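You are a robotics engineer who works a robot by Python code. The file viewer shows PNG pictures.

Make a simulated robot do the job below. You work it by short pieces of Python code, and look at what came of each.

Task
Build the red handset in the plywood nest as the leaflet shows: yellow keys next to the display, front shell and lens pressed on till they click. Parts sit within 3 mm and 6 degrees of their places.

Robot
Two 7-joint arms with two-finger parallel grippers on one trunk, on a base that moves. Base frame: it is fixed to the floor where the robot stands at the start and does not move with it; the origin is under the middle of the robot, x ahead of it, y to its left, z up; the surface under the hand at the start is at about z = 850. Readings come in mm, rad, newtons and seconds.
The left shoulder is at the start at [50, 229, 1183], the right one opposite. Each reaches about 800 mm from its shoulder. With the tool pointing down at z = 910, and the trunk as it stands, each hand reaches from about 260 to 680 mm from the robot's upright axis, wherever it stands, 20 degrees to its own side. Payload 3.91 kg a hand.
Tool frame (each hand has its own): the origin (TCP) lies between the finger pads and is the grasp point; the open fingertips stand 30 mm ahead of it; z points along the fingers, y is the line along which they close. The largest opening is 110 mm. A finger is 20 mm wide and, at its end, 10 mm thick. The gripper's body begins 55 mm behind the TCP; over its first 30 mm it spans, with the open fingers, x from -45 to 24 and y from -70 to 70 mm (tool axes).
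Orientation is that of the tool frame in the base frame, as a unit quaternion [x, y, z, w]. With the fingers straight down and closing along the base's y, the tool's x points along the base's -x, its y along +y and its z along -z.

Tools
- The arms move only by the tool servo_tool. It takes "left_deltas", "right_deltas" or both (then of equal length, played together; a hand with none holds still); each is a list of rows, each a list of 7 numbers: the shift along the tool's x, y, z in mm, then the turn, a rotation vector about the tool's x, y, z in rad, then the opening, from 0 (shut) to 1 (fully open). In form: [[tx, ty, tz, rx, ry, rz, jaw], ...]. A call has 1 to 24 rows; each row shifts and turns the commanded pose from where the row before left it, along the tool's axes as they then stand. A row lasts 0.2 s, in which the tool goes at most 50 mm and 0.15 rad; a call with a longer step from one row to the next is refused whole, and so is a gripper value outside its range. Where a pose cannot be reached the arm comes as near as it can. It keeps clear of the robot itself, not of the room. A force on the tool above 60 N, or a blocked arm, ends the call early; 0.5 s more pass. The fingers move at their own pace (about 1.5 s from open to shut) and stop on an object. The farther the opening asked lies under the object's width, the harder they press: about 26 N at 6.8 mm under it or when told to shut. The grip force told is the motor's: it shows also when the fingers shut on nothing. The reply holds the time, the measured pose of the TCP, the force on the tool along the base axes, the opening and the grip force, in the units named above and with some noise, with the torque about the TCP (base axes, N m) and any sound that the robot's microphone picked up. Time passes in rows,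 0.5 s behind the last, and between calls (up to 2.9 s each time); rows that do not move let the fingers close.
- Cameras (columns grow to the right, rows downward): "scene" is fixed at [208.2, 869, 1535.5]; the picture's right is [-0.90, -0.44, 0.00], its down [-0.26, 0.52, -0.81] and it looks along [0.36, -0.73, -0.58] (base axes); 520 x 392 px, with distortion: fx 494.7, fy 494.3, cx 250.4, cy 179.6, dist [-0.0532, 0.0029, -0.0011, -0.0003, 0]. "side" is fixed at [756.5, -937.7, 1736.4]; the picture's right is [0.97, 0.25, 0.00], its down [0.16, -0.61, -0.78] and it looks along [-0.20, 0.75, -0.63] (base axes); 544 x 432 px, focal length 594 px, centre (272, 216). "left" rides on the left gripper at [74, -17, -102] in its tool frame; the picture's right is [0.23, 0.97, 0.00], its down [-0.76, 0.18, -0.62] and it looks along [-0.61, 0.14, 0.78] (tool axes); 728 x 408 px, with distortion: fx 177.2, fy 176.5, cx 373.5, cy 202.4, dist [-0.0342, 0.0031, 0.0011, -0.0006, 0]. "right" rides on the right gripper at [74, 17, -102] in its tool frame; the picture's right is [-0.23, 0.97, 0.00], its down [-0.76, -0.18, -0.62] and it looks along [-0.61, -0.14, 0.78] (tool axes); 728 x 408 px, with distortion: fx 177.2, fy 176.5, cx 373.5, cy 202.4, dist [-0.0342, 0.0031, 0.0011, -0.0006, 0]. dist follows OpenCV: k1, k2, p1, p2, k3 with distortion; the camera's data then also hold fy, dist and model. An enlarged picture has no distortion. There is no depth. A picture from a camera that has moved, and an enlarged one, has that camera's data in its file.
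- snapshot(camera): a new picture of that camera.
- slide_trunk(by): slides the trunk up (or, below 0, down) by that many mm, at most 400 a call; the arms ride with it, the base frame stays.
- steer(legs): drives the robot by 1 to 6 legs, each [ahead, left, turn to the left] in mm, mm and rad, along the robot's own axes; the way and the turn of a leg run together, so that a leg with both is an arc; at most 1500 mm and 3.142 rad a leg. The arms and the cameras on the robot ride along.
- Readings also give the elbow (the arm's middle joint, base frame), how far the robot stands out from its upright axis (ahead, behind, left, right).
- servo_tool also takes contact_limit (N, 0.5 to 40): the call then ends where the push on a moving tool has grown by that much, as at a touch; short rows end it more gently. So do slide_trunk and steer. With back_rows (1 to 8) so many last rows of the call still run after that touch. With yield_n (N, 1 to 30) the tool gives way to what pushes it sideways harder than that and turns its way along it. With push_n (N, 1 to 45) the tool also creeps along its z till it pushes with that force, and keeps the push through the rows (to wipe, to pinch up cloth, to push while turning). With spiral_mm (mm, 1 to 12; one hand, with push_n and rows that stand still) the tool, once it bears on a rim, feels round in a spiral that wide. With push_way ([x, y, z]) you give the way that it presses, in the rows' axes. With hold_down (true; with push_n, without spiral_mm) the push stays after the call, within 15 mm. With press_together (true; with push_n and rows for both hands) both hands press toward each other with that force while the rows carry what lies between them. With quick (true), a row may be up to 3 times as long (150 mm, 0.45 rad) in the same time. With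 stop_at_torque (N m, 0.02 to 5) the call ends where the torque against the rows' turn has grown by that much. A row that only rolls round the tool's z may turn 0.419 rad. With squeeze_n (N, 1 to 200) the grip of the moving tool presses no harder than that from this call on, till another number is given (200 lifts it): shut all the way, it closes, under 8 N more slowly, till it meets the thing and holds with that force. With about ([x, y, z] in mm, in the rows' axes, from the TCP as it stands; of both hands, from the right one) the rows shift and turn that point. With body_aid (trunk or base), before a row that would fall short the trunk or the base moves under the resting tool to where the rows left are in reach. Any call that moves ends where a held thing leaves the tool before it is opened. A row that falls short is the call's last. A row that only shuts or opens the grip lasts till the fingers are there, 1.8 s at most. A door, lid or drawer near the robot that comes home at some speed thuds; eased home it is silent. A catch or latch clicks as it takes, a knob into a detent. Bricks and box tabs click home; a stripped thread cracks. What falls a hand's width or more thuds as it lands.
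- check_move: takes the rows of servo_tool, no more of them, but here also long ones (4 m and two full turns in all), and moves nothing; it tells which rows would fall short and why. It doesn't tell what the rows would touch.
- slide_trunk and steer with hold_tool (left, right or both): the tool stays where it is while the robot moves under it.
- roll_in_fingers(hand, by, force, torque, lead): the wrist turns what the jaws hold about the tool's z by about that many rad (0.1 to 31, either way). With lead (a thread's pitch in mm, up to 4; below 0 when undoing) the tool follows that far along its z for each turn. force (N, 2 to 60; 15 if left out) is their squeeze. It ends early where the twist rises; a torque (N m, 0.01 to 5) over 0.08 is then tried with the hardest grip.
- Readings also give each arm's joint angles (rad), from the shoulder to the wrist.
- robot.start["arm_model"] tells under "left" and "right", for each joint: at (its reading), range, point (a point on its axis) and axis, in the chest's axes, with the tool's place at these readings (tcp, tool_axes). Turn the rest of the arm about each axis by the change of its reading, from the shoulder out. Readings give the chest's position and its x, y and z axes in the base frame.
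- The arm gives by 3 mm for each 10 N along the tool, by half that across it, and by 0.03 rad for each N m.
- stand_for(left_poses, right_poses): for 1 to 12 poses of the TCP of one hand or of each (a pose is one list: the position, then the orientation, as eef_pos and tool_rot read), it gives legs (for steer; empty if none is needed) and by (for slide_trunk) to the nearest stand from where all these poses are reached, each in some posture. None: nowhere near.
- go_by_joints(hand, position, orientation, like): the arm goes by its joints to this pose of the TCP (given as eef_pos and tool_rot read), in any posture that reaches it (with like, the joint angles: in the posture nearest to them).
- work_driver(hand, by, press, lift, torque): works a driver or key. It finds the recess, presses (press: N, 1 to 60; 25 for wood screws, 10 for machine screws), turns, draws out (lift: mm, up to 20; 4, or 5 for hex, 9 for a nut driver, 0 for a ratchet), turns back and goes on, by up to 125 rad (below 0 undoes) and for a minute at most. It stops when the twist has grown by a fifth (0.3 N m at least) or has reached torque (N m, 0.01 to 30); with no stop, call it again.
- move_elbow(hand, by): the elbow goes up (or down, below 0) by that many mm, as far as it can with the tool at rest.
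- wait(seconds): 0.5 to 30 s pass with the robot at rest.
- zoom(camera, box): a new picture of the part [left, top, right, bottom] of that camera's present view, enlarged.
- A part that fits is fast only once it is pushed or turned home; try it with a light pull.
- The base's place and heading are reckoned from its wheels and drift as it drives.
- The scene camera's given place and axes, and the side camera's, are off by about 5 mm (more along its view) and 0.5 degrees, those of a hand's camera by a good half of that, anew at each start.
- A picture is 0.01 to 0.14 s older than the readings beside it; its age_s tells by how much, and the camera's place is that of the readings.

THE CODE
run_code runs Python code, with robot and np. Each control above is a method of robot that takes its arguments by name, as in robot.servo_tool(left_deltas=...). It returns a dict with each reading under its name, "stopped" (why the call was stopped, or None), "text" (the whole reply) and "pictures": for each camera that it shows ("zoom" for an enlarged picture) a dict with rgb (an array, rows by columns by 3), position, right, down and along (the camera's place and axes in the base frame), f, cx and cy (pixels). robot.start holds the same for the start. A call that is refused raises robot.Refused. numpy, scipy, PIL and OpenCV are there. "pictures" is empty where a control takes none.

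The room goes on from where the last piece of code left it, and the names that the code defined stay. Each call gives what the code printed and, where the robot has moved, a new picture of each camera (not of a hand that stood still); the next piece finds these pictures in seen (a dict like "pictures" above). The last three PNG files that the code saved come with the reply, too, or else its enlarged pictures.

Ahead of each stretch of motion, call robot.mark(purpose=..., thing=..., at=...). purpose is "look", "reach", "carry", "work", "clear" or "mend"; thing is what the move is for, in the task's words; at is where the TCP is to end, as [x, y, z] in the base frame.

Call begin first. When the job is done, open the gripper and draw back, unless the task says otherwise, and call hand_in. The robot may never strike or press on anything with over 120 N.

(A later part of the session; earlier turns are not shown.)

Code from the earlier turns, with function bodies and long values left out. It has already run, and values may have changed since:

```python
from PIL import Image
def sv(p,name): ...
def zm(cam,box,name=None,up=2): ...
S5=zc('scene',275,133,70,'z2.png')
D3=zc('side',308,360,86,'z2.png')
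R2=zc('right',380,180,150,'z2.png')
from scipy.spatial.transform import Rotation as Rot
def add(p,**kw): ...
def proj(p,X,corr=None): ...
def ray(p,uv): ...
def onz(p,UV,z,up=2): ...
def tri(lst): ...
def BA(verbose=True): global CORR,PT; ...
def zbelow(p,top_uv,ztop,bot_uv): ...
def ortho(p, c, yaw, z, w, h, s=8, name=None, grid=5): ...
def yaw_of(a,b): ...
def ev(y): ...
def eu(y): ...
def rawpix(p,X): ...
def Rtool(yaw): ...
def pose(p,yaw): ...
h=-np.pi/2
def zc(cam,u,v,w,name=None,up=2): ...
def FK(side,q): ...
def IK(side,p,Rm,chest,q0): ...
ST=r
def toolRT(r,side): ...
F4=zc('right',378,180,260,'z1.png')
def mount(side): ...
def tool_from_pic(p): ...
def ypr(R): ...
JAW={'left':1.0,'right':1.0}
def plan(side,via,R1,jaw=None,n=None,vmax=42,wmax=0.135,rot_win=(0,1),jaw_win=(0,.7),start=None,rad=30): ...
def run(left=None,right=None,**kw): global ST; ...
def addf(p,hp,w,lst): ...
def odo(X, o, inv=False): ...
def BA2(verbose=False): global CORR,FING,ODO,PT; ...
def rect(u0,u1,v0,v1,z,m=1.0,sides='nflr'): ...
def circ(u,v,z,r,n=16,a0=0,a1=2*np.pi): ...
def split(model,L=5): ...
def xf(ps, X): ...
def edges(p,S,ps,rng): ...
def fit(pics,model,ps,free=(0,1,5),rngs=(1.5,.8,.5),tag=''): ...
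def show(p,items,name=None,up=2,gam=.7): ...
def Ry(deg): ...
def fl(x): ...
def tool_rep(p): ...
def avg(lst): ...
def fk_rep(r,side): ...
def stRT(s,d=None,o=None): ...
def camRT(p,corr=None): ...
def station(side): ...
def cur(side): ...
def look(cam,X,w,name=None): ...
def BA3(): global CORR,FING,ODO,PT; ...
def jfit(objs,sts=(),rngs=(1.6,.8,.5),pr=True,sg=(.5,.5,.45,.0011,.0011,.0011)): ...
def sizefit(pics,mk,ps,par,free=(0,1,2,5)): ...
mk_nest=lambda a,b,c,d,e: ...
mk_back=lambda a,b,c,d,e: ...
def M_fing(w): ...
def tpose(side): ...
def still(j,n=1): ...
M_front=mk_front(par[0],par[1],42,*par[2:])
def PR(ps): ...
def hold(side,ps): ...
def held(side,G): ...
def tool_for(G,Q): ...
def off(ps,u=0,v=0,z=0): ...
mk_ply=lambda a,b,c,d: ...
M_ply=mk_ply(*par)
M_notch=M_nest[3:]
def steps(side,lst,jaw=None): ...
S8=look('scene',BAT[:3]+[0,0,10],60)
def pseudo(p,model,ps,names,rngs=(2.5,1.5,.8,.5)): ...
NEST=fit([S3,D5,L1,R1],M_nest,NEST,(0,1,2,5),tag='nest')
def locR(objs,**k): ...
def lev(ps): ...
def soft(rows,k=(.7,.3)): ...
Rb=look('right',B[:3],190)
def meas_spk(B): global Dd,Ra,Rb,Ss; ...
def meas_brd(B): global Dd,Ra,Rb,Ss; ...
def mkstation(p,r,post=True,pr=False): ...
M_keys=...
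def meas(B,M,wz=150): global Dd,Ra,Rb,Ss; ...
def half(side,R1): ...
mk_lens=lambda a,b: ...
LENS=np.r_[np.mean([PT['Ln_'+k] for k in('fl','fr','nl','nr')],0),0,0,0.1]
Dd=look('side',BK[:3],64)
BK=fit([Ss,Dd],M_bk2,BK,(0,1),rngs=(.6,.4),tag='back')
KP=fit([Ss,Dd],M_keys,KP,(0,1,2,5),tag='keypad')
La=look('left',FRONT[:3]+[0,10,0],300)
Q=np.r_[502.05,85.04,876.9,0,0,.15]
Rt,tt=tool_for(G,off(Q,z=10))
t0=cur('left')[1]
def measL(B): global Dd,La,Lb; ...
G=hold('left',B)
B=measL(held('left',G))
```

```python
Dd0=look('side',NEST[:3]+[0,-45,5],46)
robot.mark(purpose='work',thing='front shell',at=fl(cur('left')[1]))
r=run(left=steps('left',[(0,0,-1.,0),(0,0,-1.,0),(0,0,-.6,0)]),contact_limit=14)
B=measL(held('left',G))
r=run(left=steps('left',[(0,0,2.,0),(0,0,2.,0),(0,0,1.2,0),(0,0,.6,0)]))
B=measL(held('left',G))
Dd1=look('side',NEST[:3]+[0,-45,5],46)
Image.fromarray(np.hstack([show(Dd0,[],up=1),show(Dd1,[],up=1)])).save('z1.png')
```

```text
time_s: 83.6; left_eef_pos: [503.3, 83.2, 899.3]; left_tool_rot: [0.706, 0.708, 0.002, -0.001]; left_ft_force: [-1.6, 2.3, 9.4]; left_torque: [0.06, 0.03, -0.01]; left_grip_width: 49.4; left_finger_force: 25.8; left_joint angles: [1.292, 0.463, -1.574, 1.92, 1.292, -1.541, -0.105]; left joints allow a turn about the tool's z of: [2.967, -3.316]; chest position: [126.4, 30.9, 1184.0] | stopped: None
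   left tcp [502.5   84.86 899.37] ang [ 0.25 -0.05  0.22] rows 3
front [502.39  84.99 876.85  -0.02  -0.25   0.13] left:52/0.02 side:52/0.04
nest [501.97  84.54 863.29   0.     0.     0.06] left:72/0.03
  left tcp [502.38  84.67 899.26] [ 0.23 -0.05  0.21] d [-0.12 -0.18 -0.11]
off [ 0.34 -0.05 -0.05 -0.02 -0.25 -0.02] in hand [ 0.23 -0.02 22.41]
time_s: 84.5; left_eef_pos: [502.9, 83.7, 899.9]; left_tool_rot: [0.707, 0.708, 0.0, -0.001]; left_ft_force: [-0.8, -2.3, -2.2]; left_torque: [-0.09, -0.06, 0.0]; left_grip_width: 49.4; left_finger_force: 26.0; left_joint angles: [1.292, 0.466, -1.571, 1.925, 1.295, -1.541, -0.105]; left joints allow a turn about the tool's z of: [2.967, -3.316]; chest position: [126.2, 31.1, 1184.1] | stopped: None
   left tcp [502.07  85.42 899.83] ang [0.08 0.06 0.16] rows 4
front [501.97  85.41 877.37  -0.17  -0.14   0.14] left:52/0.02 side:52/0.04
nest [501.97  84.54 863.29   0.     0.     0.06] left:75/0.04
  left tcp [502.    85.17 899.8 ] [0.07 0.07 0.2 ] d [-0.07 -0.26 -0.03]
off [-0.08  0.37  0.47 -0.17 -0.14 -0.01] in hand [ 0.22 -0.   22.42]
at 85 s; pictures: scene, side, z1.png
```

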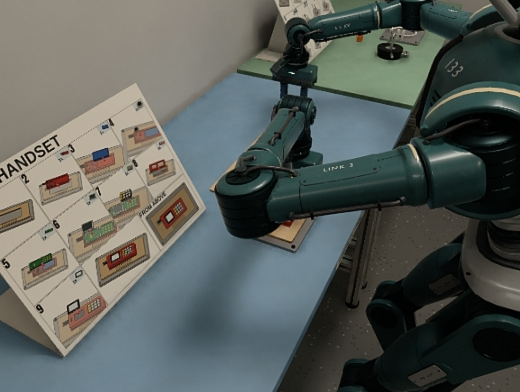

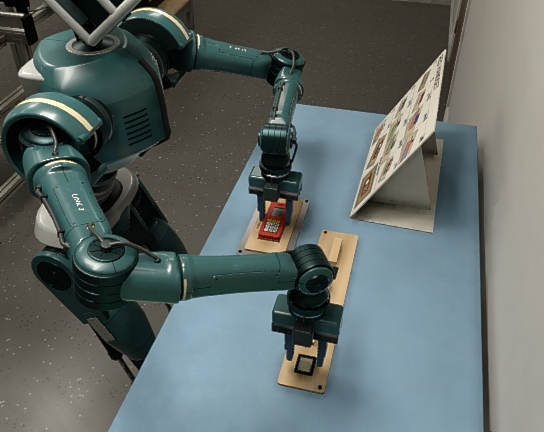

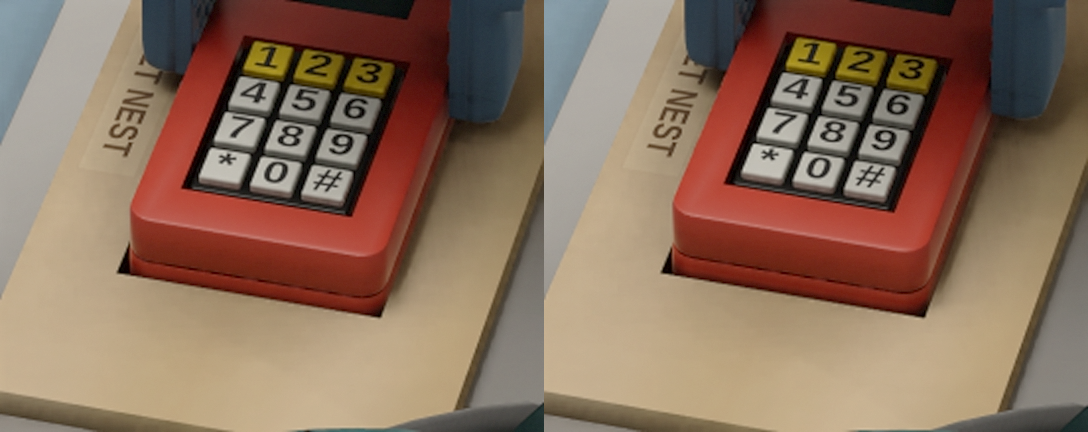

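```python
k0=fit([Dd0],M_keys,KP,(0,2)); k1=fit([Dd1],M_keys,KP,(0,2)); print(k0,k1,k1-k0)
f0=fit([Dd0],M_front,B,(0,2)); f1=fit([Dd1],M_front,B,(0,2)); print(f1-f0)
print(fit([Dd1,Lb],M_keys,KP,(0,1,2)),KP)
# lens geometry from the standing cameras
Sl=look('scene',LENS[:3],44); Dl=look('side',LENS[:3],56); Rl=look('right',LENS[:3],150); Rl2=look('right',LENS[:3]+[0,45,0],330)
M_lens=rect(-11,11,-15,15,0)
POST=np.r_[652.35,-227.3,865.3,0,0,.07]; M_post=rect(-5,5,-7,7,0,m=.6)
POST,par=sizefit([D3,S5,R2,S8],lambda a,b:rect(-a,a,-b,b,0,m=.6),POST,[5,7],free=(0,1,2)); M_post=rect(-par[0],par[0],-par[1],par[1],0,m=.6)
LENS,_=locR([['lens',M_lens,np.r_[652.6,-290.3,870.3,0,0,.1],(0,1,2,5),[Rl,Sl,Dl,D3]],['post',M_post,POST,(),[Rl2]]])
M_lo=rect(-17,17,-21,21,-.3,m=3)
show(Rl,[(M_lens+M_lo,LENS)],'z1.png');show(Dl,[(M_lens+M_lo,LENS)],'z2.png');show(Sl,[(M_lens+M_lo,LENS)],'z3.png');
```

```text
[502.57  57.03 878.27   0.     0.     0.14] [502.28  57.03 879.22   0.     0.     0.14] [-0.28  0.    0.95  0.    0.    0.  ]
[-0.29  0.    0.9   0.    0.    0.  ]
[502.16  57.29 878.97   0.     0.     0.14] [502.3   57.03 878.56   0.     0.     0.14]
[ 652.32 -227.54  864.97    0.      0.      0.07] [4.91 6.97] 94 0.08
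lens [ 652.52 -290.59  870.15    0.      0.     -0.06] right:20/0.06 scene:8/0.23 side:20/0.08 side:20/0.04
post [ 652.32 -227.54  864.97    0.      0.      0.07] right:10/0.07
  right tcp [ 651.79 -291.21  915.13] [-0.13 -0.22 -0.06] d [ 0.16 -0.3   0.15]
at 85 s; pictures: z1.png, z2.png, z3.png
```

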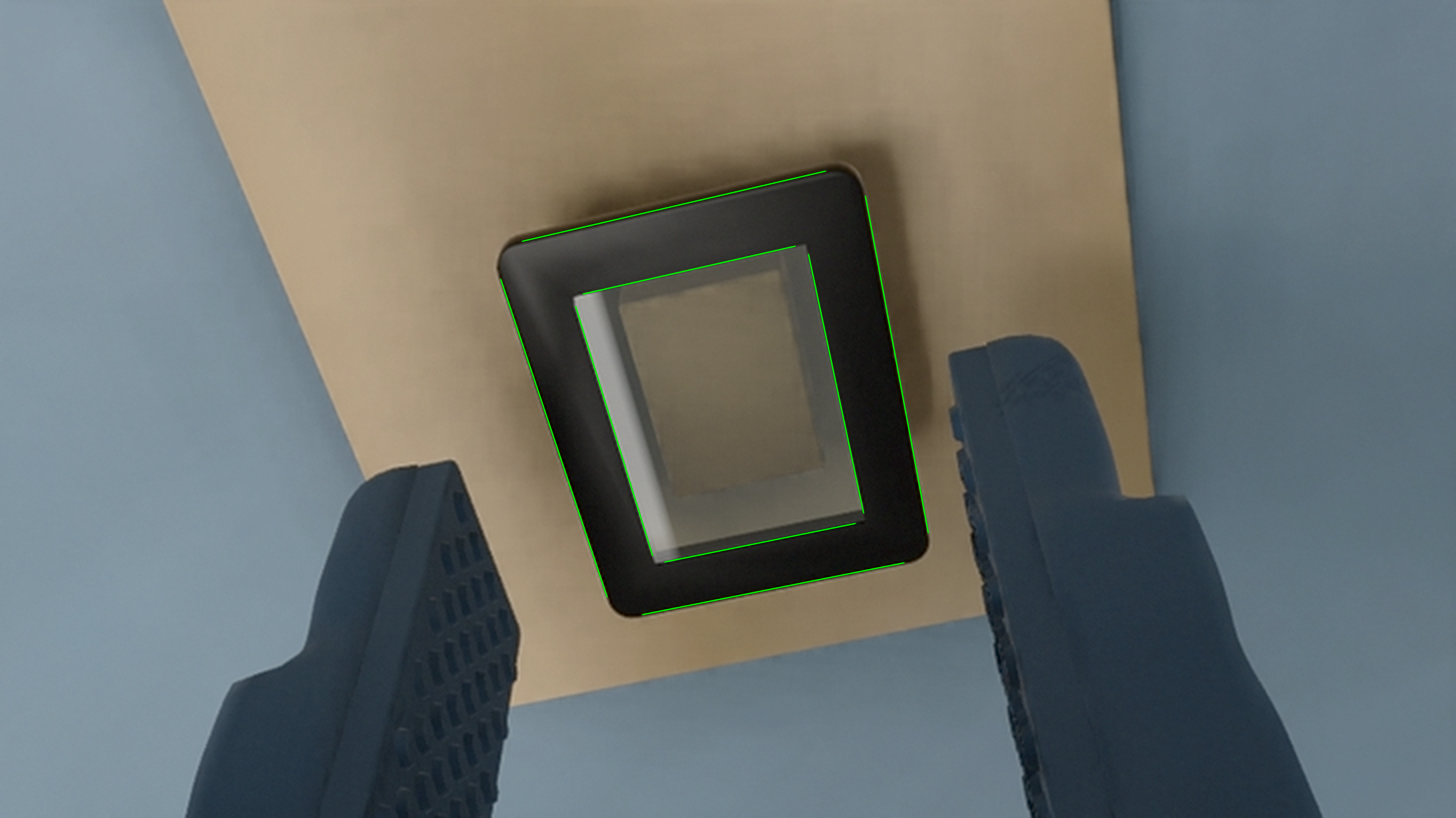

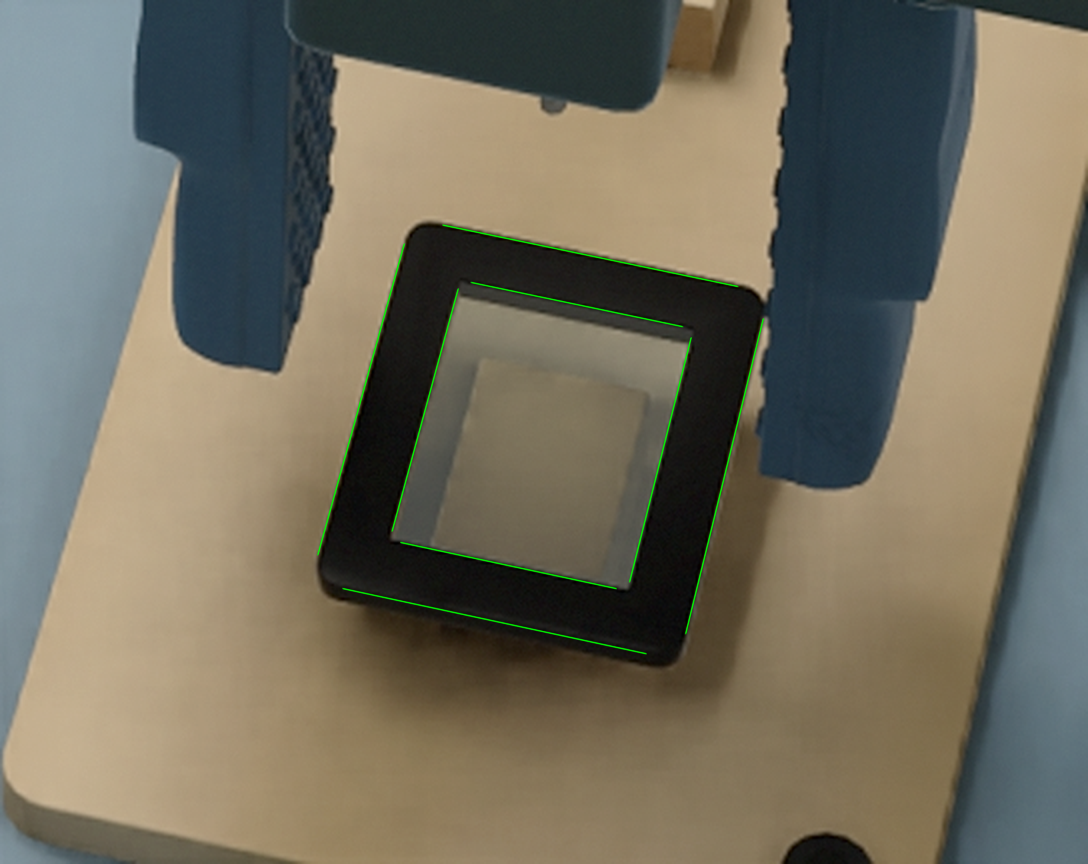

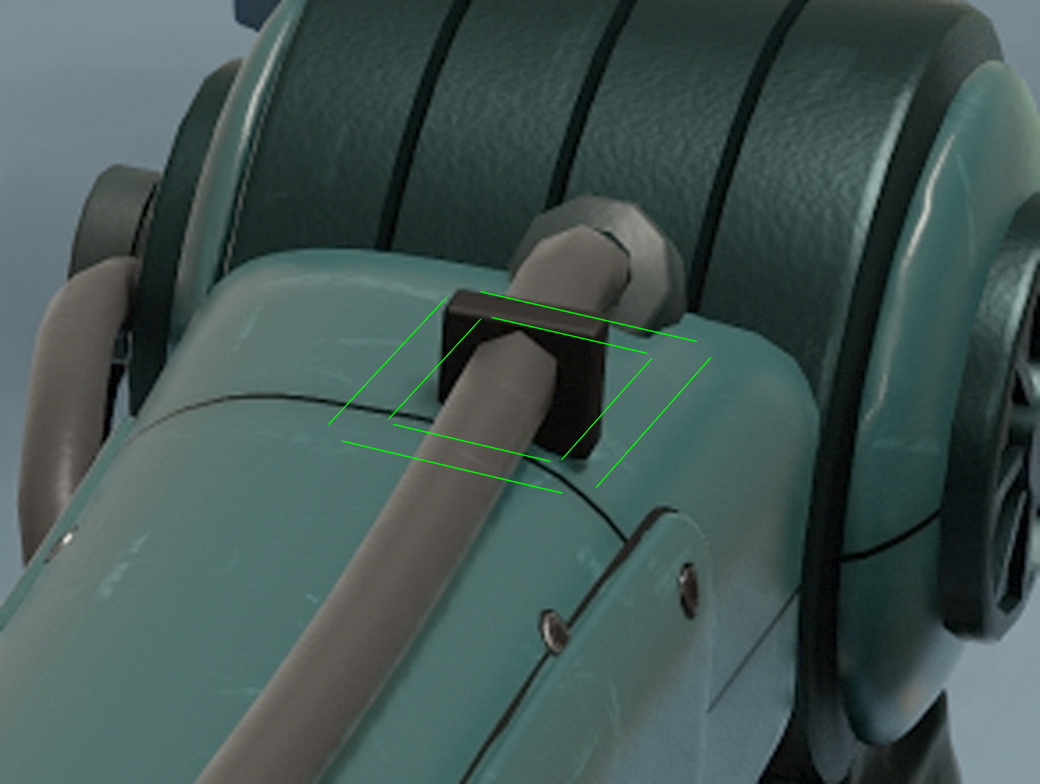

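```python
LENS,_=locR([['lens',M_lens,LENS,(0,1,2,5),[Rl,S5,Dl,D3,F4]],['post',M_post,POST,(),[Rl2]]])
keepR=cur('right')
r=run(left=steps('left',[(0,-.3,-.9,0),(0,0,-.9,0)]),contact_limit=5)
robot.mark(purpose='clear',thing='front shell',at=[570.,346.,930.])
r=run(left=still(60/110))
t0=cur('left')[1]; tl=np.array([570.,346.,930.])
rl=soft(plan('left',[t0+[0,0,48],tl+[0,-40,16],tl],Ry(10),jaw=1.0,rot_win=(.3,.9),jaw_win=(.3,.9),vmax=40))
Rl=look('right',LENS[:3],150); Rl2=look('right',LENS[:3]+[0,45,0],330)
locR([['lens',M_lens,LENS,(),[Rl]],['post',M_post,POST,(),[Rl2]]])
tr=np.r_[LENS[:2],LENS[2]+30-1.5]
rr=soft(plan('right',[tr+[0,0,.6]],half('right',Ry(LENS[5])),n=4)); rr=still(JAW['right'],len(rl)-len(rr))+rr
robot.mark(purpose='reach',thing='lens',at=fl(tr))
r=run(left=rl,right=rr); print(tr)
Rl=look('right',LENS[:3],150); Rl2=look('right',LENS[:3]+[0,45,0],330); Sl=look('scene',LENS[:3],44); Dl=look('side',LENS[:3],56)
LENS,_=locR([['lens',M_lens,LENS,(0,1,2,5),[Rl,Sl,Dl]],['post',M_post,POST,(),[Rl2]]])
it=[(M_lens+M_lo,LENS),(M_fing(ST['right_grip_width']),tpose('right'))]
show(Dl,it,'z2.png');show(Sl,it,'z3.png')
Ss=look('scene',BK[:3],64); Dd=look('side',BK[:3],64)
FR=fit([Ss,Dd],M_front,np.r_[B[:2],876.9,0,0,.14],(0,1,2,3,4,5),tag='front'); show(Ss,[],'z1.png');
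```

```text
lens [ 652.49 -290.63  870.05    0.      0.     -0.02] right:20/0.06 scene:16/0.11 side:20/0.07 side:20/0.05 right:20/0.11
post [ 652.32 -227.54  864.97    0.      0.      0.07] right:10/0.07
  right tcp [ 651.78 -291.21  915.1 ] [-0.13 -0.22 -0.06] d [ 0.15 -0.3   0.12]
time_s: 85.1; left_eef_pos: [502.9, 83.6, 899.7]; left_tool_rot: [0.707, 0.708, 0.001, -0.002]; left_ft_force: [0.1, -1.8, -0.9]; left_torque: [-0.02, 0.02, 0.02]; left_grip_width: 49.4; left_finger_force: 25.9; left_joint angles: [1.292, 0.464, -1.573, 1.923, 1.293, -1.543, -0.103]; left joints allow a turn about the tool's z of: [2.967, -3.316]; chest position: [126.2, 31.2, 1184.2] | stopped: None
   left tcp [501.81  85.14 899.58] ang [0.25 0.08 0.18] rows 2
time_s: 85.7; left_eef_pos: [503.0, 83.7, 899.7]; left_tool_rot: [0.707, 0.708, 0.002, -0.002]; left_ft_force: [-0.3, -0.5, 0.5]; left_mean force: [0.21, -0.4, -0.5]; left_torque: [-0.02, -0.05, -0.01]; left_grip_width: 59.6; left_finger_force: 0.1; left_joint angles: [1.292, 0.464, -1.573, 1.922, 1.295, -1.543, -0.103]; left joints allow a turn about the tool's z of: [2.967, -3.316]; chest position: [126.2, 31.3, 1184.2] | stopped: None
   left tcp [501.82  85.25 899.57] ang [0.29 0.09 0.2 ] rows 1
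lens [ 652.49 -290.63  870.05    0.      0.     -0.02] right:20/0.05
post [ 652.32 -227.54  864.97    0.      0.      0.07] right:10/0.06
  right tcp [ 651.75 -291.13  915.09] [-0.13 -0.22 -0.07] d [ 0.13 -0.36  0.05]
time_s: 88.6; left_eef_pos: [572.0, 344.7, 930.4]; left_tool_rot: [0.643, 0.766, -0.001, 0.001]; left_ft_force: [-0.2, 0.3, -0.4]; left_torque: [0.03, 0.02, 0.03]; left_grip_width: 109.9; left_finger_force: 0.1; left_joint angles: [1.312, 1.094, -1.443, 1.806, 1.435, -1.497, -0.686]; right_eef_pos: [651.8, -290.8, 899.0]; right_tool_rot: [0.708, 0.706, 0.0, 0.002]; right_ft_force: [-0.3, 0.4, 0.1]; right_torque: [-0.03, -0.01, -0.01]; right_grip_width: 42.5; right_finger_force: 0.1; right_joint angles: [1.449, 0.869, -1.684, 1.396, -1.618, 1.353, -1.031]; left joints allow a turn about the tool's z of: [2.269, -3.665]; right joints allow a turn about the tool's z of: [4.014, -1.92]; chest position: [125.6, 29.9, 1182.9] | stopped: None
   left tcp [570.38 345.39 930.05] ang [-0.16  0.08 10.07] rows 13
   right tcp [ 652.38 -290.13  898.25] ang [-0.18 -0.16 -0.1 ] rows 13
[ 652.49 -290.63  898.55]
lens [ 652.47 -290.53  869.99    0.      0.      0.02] right:20/0.04 scene:20/0.08 side:20/0.08
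post [ 652.32 -227.54  864.97    0.      0.      0.07] right:10/0.07
  right tcp [ 652.27 -290.28  898.46] [-0.19 -0.15 -0.08] d [-0.11 -0.15  0.21]
front [501.94  85.24 876.98  -0.02  -0.08   0.17] n 104 / 104 med|r| 0.03
at 89 s; pictures: scene, right, left, side, z2.png, z3.png, z1.png
```

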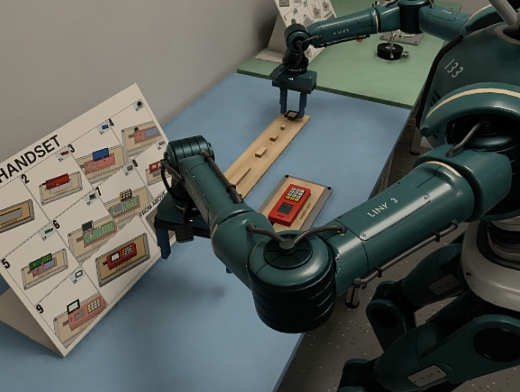

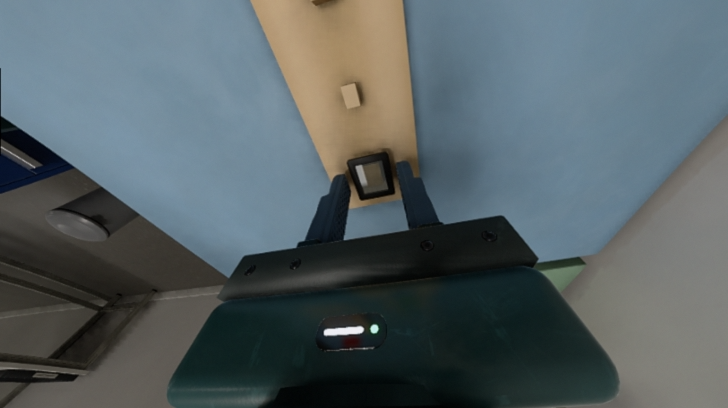

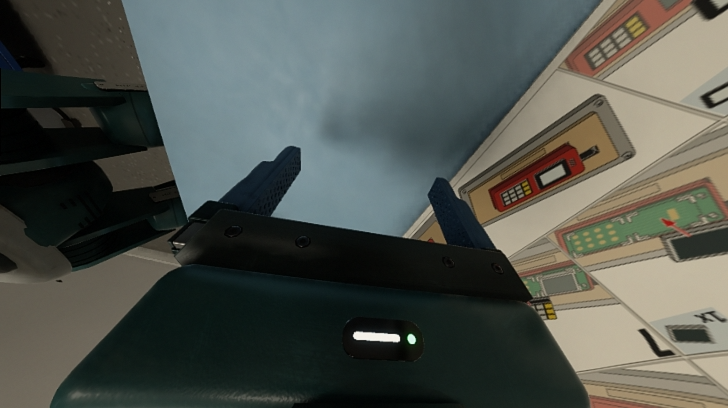

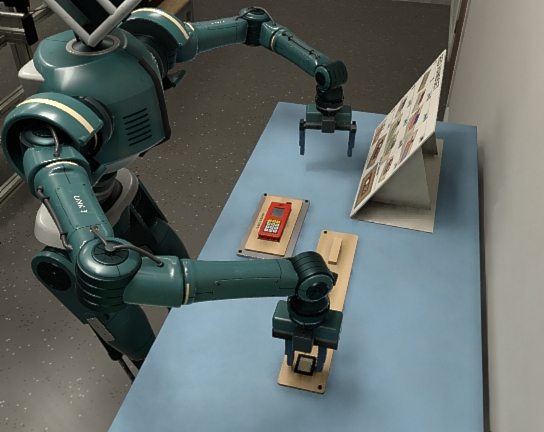

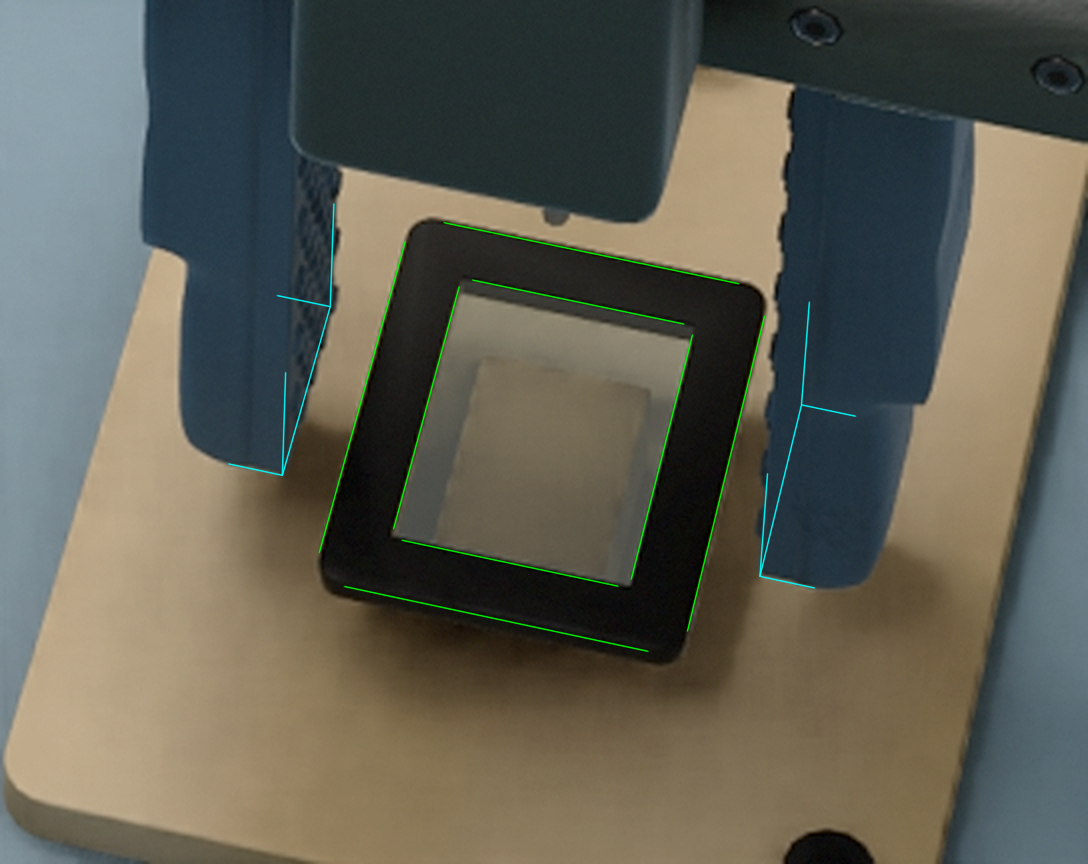

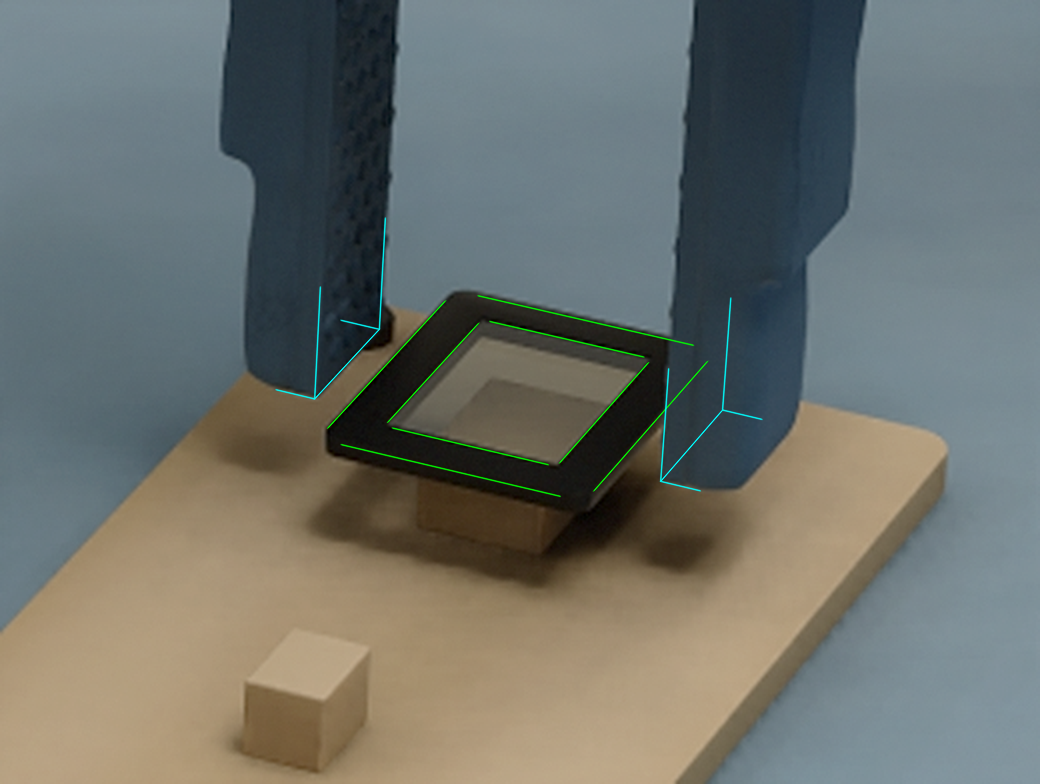

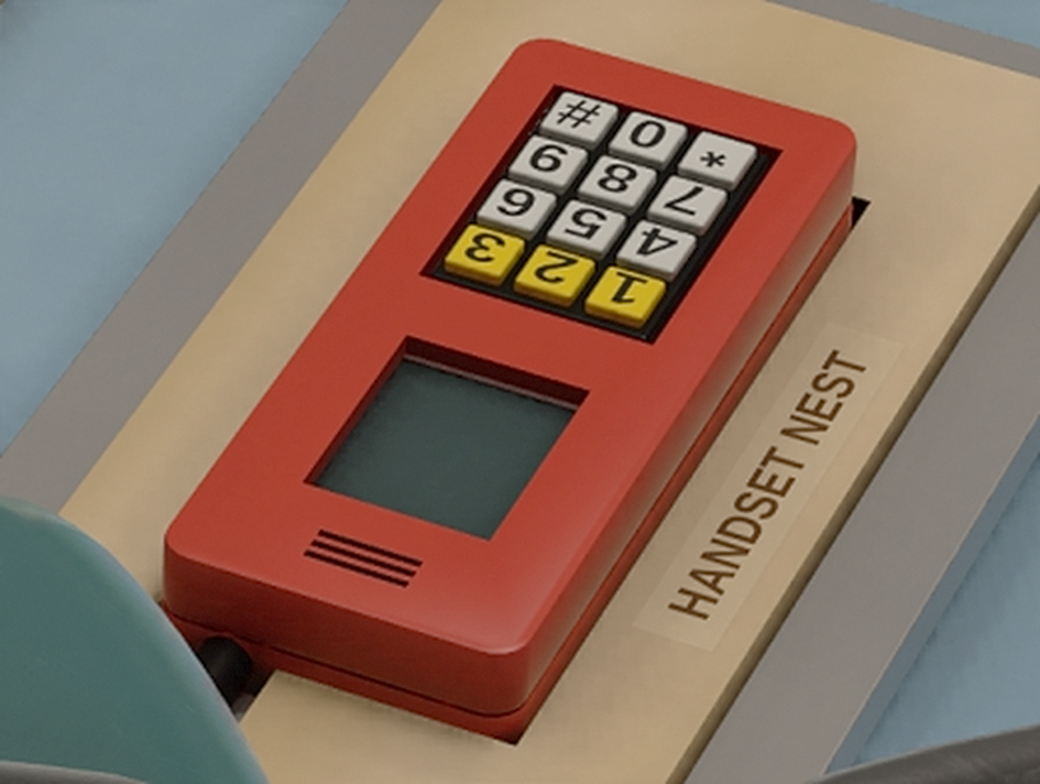

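```python
r=run(right=still(0,2),squeeze_n=12)
Rl=look('right',LENS[:3],150); Rl2=look('right',LENS[:3]+[0,45,0],330); Sl=look('scene',LENS[:3],44); Dl=look('side',LENS[:3],56)
B,_=locR([['lens',M_lens,LENS,(0,1,2,3,4,5),[Rl,Sl,Dl]],['post',M_post,POST,(),[Rl2]]])
G=hold('right',lev(B)); print(G[1])
show(Rl,[(M_lens,B)],'z1.png',up=1);show(Sl,[(M_lens,B)],'z3.png',up=1);
```

```text
time_s: 89.8; right_eef_pos: [651.9, -290.8, 899.1]; right_tool_rot: [0.708, 0.706, -0.003, 0.001]; right_ft_force: [0.8, 0.2, 0.1]; right_mean force: [-0.12, -0.1, -0.03]; right_torque: [-0.01, -0.01, 0.0]; right_grip_width: 33.5; right_finger_force: 10.1; right_joint angles: [1.449, 0.864, -1.684, 1.389, -1.614, 1.361, -1.033]; right joints allow a turn about the tool's z of: [4.014, -1.92]; chest position: [125.6, 30.0, 1182.9] | stopped: None
   right tcp [ 652.23 -290.42  898.75] ang [-0.31  0.25 -0.15] rows 2
lens [ 652.31 -290.74  870.19    0.18    1.41   -0.2 ] right:20/0.03 scene:19/0.04 side:20/0.10
post [ 652.32 -227.54  864.97    0.      0.      0.07] right:10/0.07
  right tcp [ 652.39 -290.31  898.78] [-0.31  0.25 -0.13] d [0.16 0.11 0.03]
[-0.28  0.04 28.59]
at 90 s; pictures: scene, right, side, z1.png, z3.png
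```

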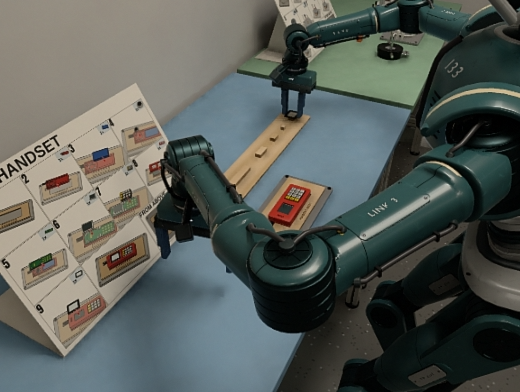

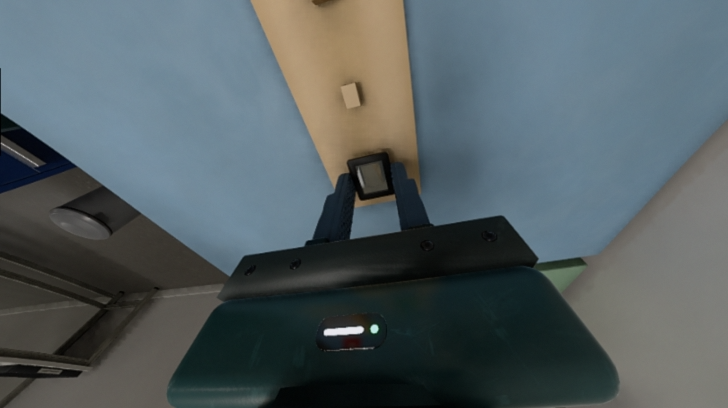

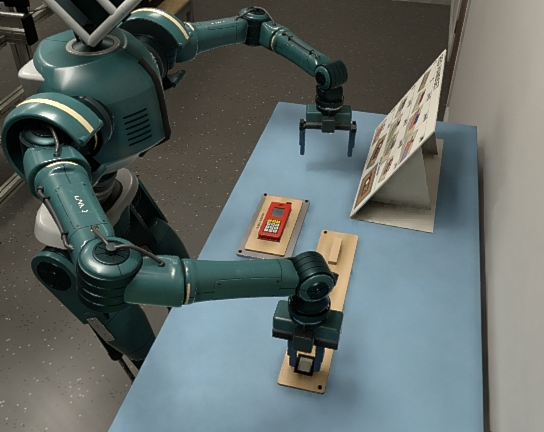

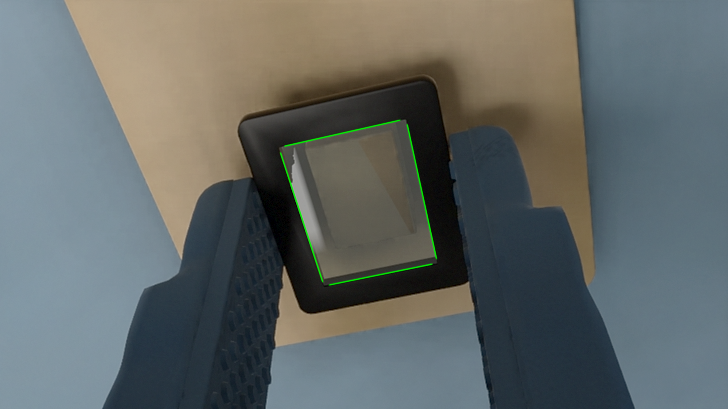

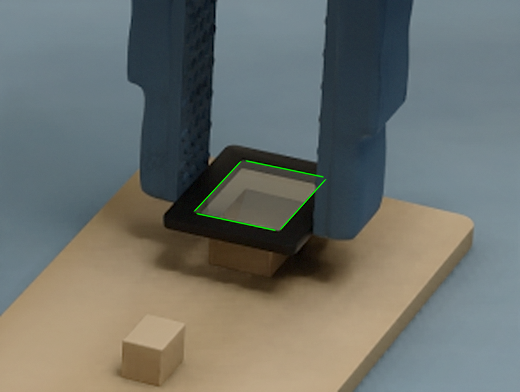

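```python
FR=lev(FR); Q=off(FR,v=25.05,z=2.0)
Rt,tt=tool_for(G,off(Q,z=7)); R0,t0=cur('right')
robot.mark(purpose='carry',thing='lens',at=fl(tt-[0,0,7]))
Rs=(Rot.from_euler('xyz',[-.1,.05,-.08],degrees=True)*Rtool(h)).as_matrix()
Re=(Rot.from_euler('xyz',[-.1,.05,.2],degrees=True)*Rtool(h)).as_matrix()
r=run(right=soft(plan('right',[t0+[0,0,44],tt+[0,0,28],tt],Re,vmax=38,rot_win=(.15,.85),start=(Rs,t0)))); print(tt)
M_l2=M_lens+M_lo[2:]
B=meas(held('right',G),M_lens)
show(Rb,[(M_l2,B),(M_front,FR)],'z1.png');show(Dd,[(M_l2,B),(M_front,FR)],'z2.png');show(Ss,[(M_l2,B),(M_front,FR)],'z3.png');
```

```text
time_s: 94.1; right_eef_pos: [501.5, 111.1, 915.0]; right_tool_rot: [0.706, 0.708, 0.001, 0.002]; right_ft_force: [1.1, -0.5, 0.2]; right_torque: [0.02, 0.0, 0.0]; right_grip_width: 33.5; right_finger_force: 10.4; right_joint angles: [1.452, 0.024, -1.689, 1.588, -1.695, 1.454, 0.002]; right joints allow a turn about the tool's z of: [2.967, -2.967]; chest position: [125.6, 29.9, 1183.1] | stopped: None
   right tcp [502.19 111.47 915.32] ang [-0.08 -0.2   0.33] rows 20
[501.95 110.73 914.57]
part [502.29 110.73 887.45   0.38   0.76   0.32] right:20/0.05 side:20/0.06 scene:19/0.04
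nest [501.97  84.54 863.29   0.     0.     0.06] right:80/0.04
  right tcp [502.2  110.9  915.89] [-0.08 -0.22  0.35] d [ 0.01 -0.57  0.57]
off [0.42 0.44 8.47 0.38 0.76 0.15] in hand [-0.13 -0.02 28.44]
at 94 s; pictures: scene, right, side, z1.png, z2.png, z3.png
```

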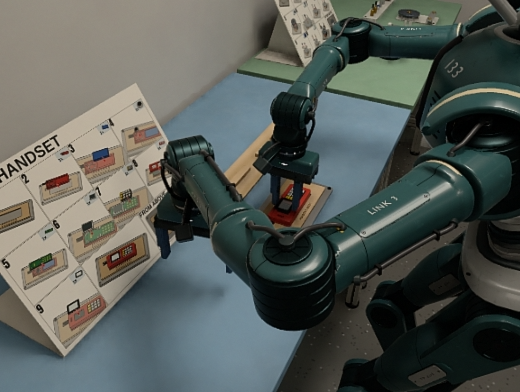

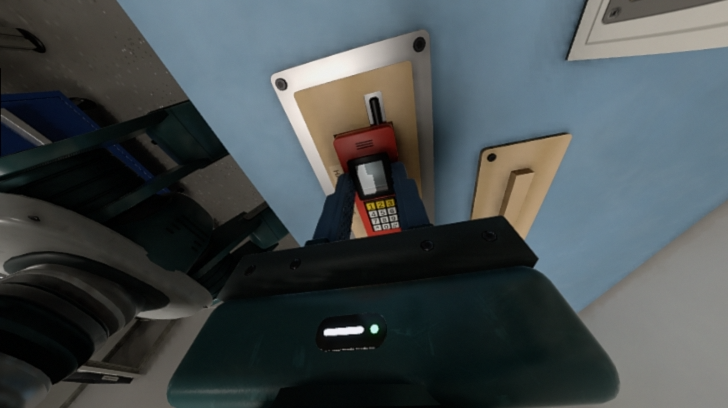

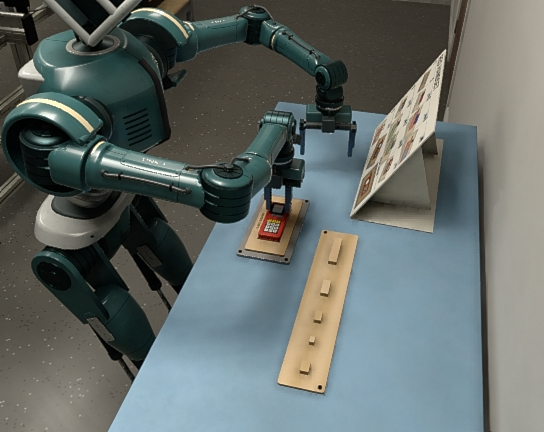

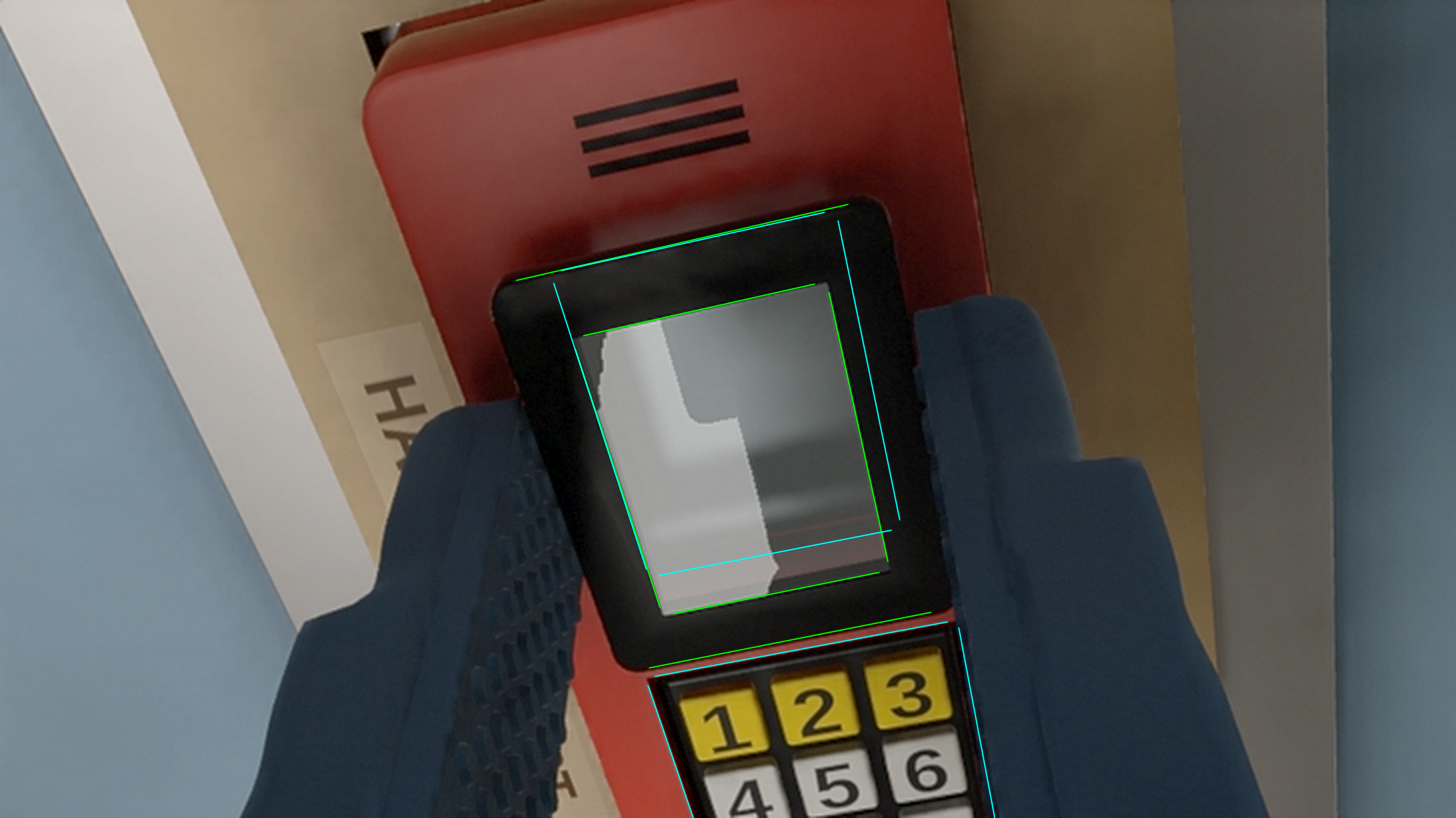

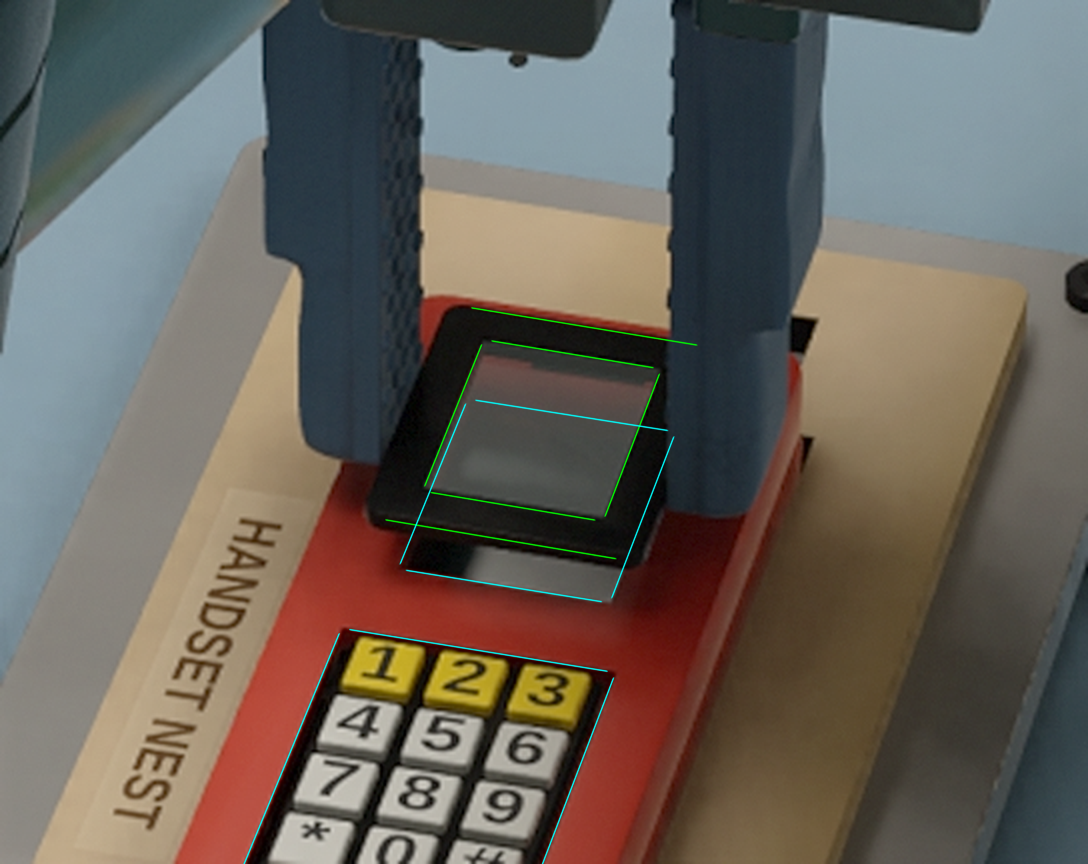

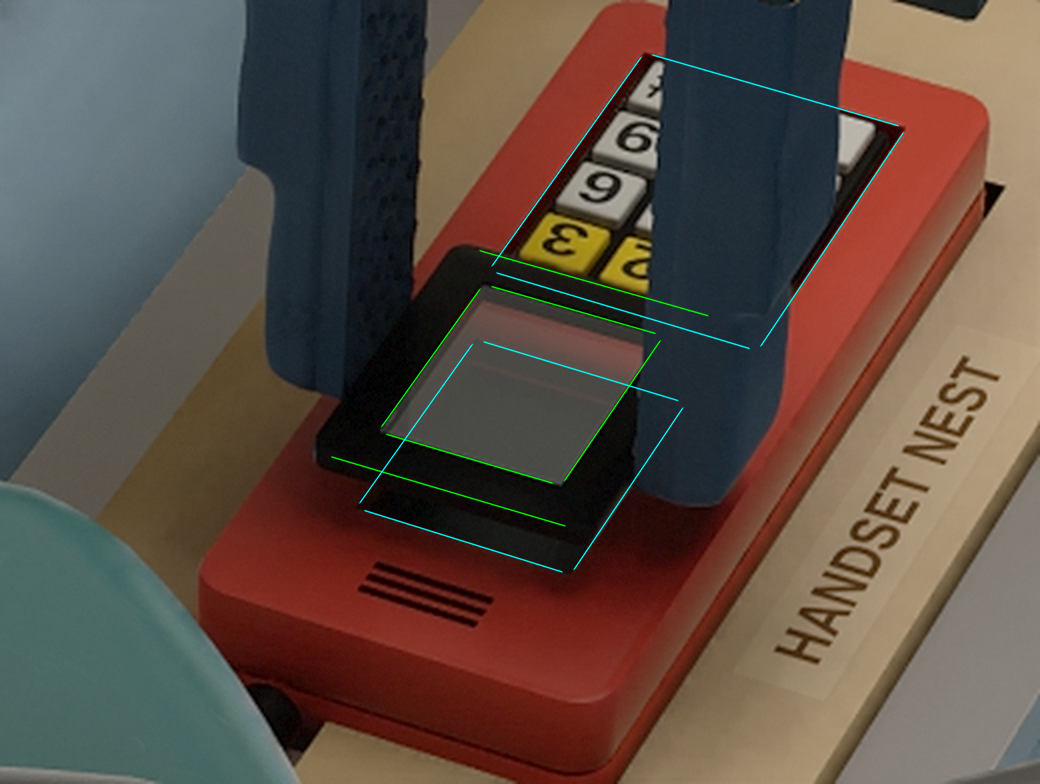

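```python
G=hold('right',B)
r=run(right=steps('right',[(-.2,-.15,-1.5,-.05),(-.15,-.15,-1.7,0),(0,0,-1.2,0),(0,0,-.4,0)]),contact_limit=3)
B=meas(held('right',G),M_lens)
show(Rb,[(M_l2,B),(M_front,FR)],'z1.png',up=1);
```

```text
time_s: 95.2; right_eef_pos: [501.7, 109.9, 910.7]; right_tool_rot: [0.706, 0.708, 0.001, 0.002]; right_ft_force: [0.4, 0.2, 0.0]; right_torque: [0.02, 0.02, -0.04]; right_grip_width: 33.5; right_finger_force: 10.3; right_joint angles: [1.443, 0.023, -1.698, 1.587, -1.703, 1.447, 0.003]; right joints allow a turn about the tool's z of: [2.967, -2.967]; chest position: [125.6, 29.9, 1183.1] | stopped: None
   right tcp [501.26 110.67 910.51] ang [-0.17 -0.15  0.33] rows 4
part [501.51 110.72 882.36   0.2    0.95   0.24] right:20/0.03 side:20/0.04 scene:19/0.04
nest [501.97  84.54 863.29   0.     0.     0.06] right:85/0.06
  right tcp [501.39 111.   910.78] [-0.16 -0.15  0.32] d [0.13 0.33 0.27]
off [-0.36  0.43  3.38  0.2   0.95  0.07] in hand [-0.2   0.04 28.42]
at 95 s; pictures: scene, right, side, z1.png
```

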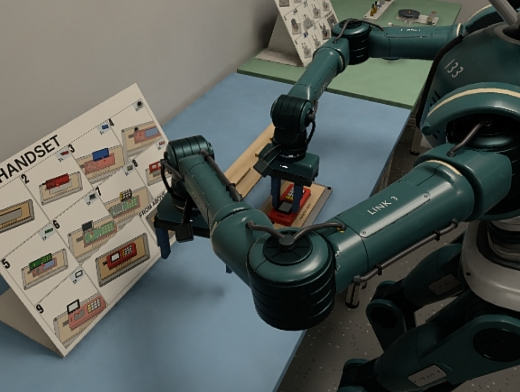

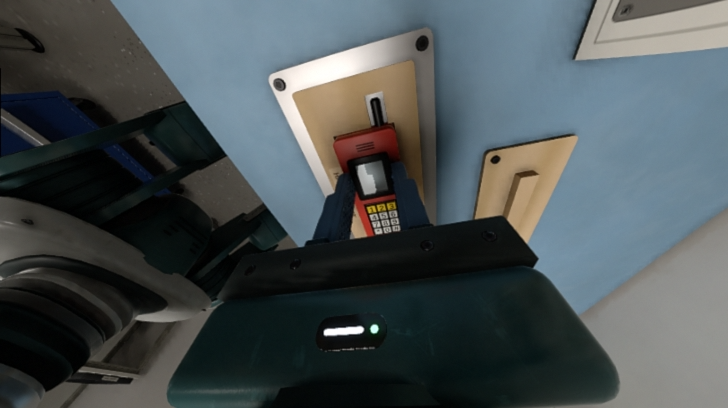

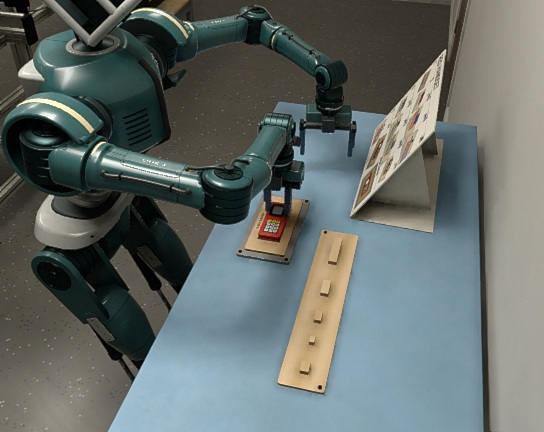

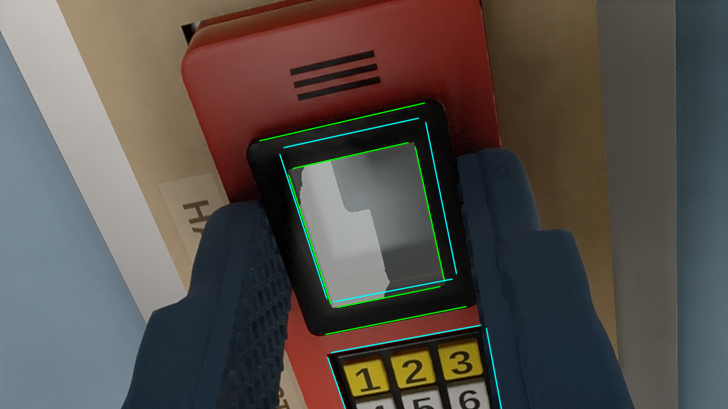

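```python
r=run(right=steps('right',[(.2,-.3,-.15,0),(0,0,-.6,0),(0,0,-.8,0),(0,0,-.9,0),(0,0,-.9,0)]),contact_limit=3)
B=meas(held('right',G),M_lens)
show(Rb,[(M_l2,B),(M_front,FR)],'z1.png',up=1);show(Dd,[],'z2.png');show(Ss,[],'z3.png');
```

```text
time_s: 96.4; right_eef_pos: [502.3, 110.7, 909.3]; right_tool_rot: [0.706, 0.708, 0.001, 0.003]; right_ft_force: [0.0, -0.7, 1.3]; right_torque: [0.01, -0.06, 0.02]; right_grip_width: 33.5; right_finger_force: 10.5; right_joint angles: [1.44, 0.023, -1.702, 1.585, -1.709, 1.442, 0.003]; right joints allow a turn about the tool's z of: [3.142, -2.967]; chest position: [125.5, 29.8, 1183.1]; heard: snap | stopped: None
   right tcp [501.73 111.16 908.35] ang [-0.12 -0.29  0.34] rows 5
part [501.74 110.41 879.8    0.36   0.66   0.27] right:20/0.03 side:20/0.05 scene:19/0.05
nest [501.97  84.54 863.29   0.     0.     0.06] right:83/0.04
  right tcp [501.59 110.72 908.36] [-0.13 -0.3   0.33] d [-0.14 -0.44  0.01]
off [-0.13  0.12  0.81  0.36  0.66  0.1 ] in hand [-0.25  0.   28.56]
at 96 s; pictures: scene, side, z1.png, z2.png, z3.png
```

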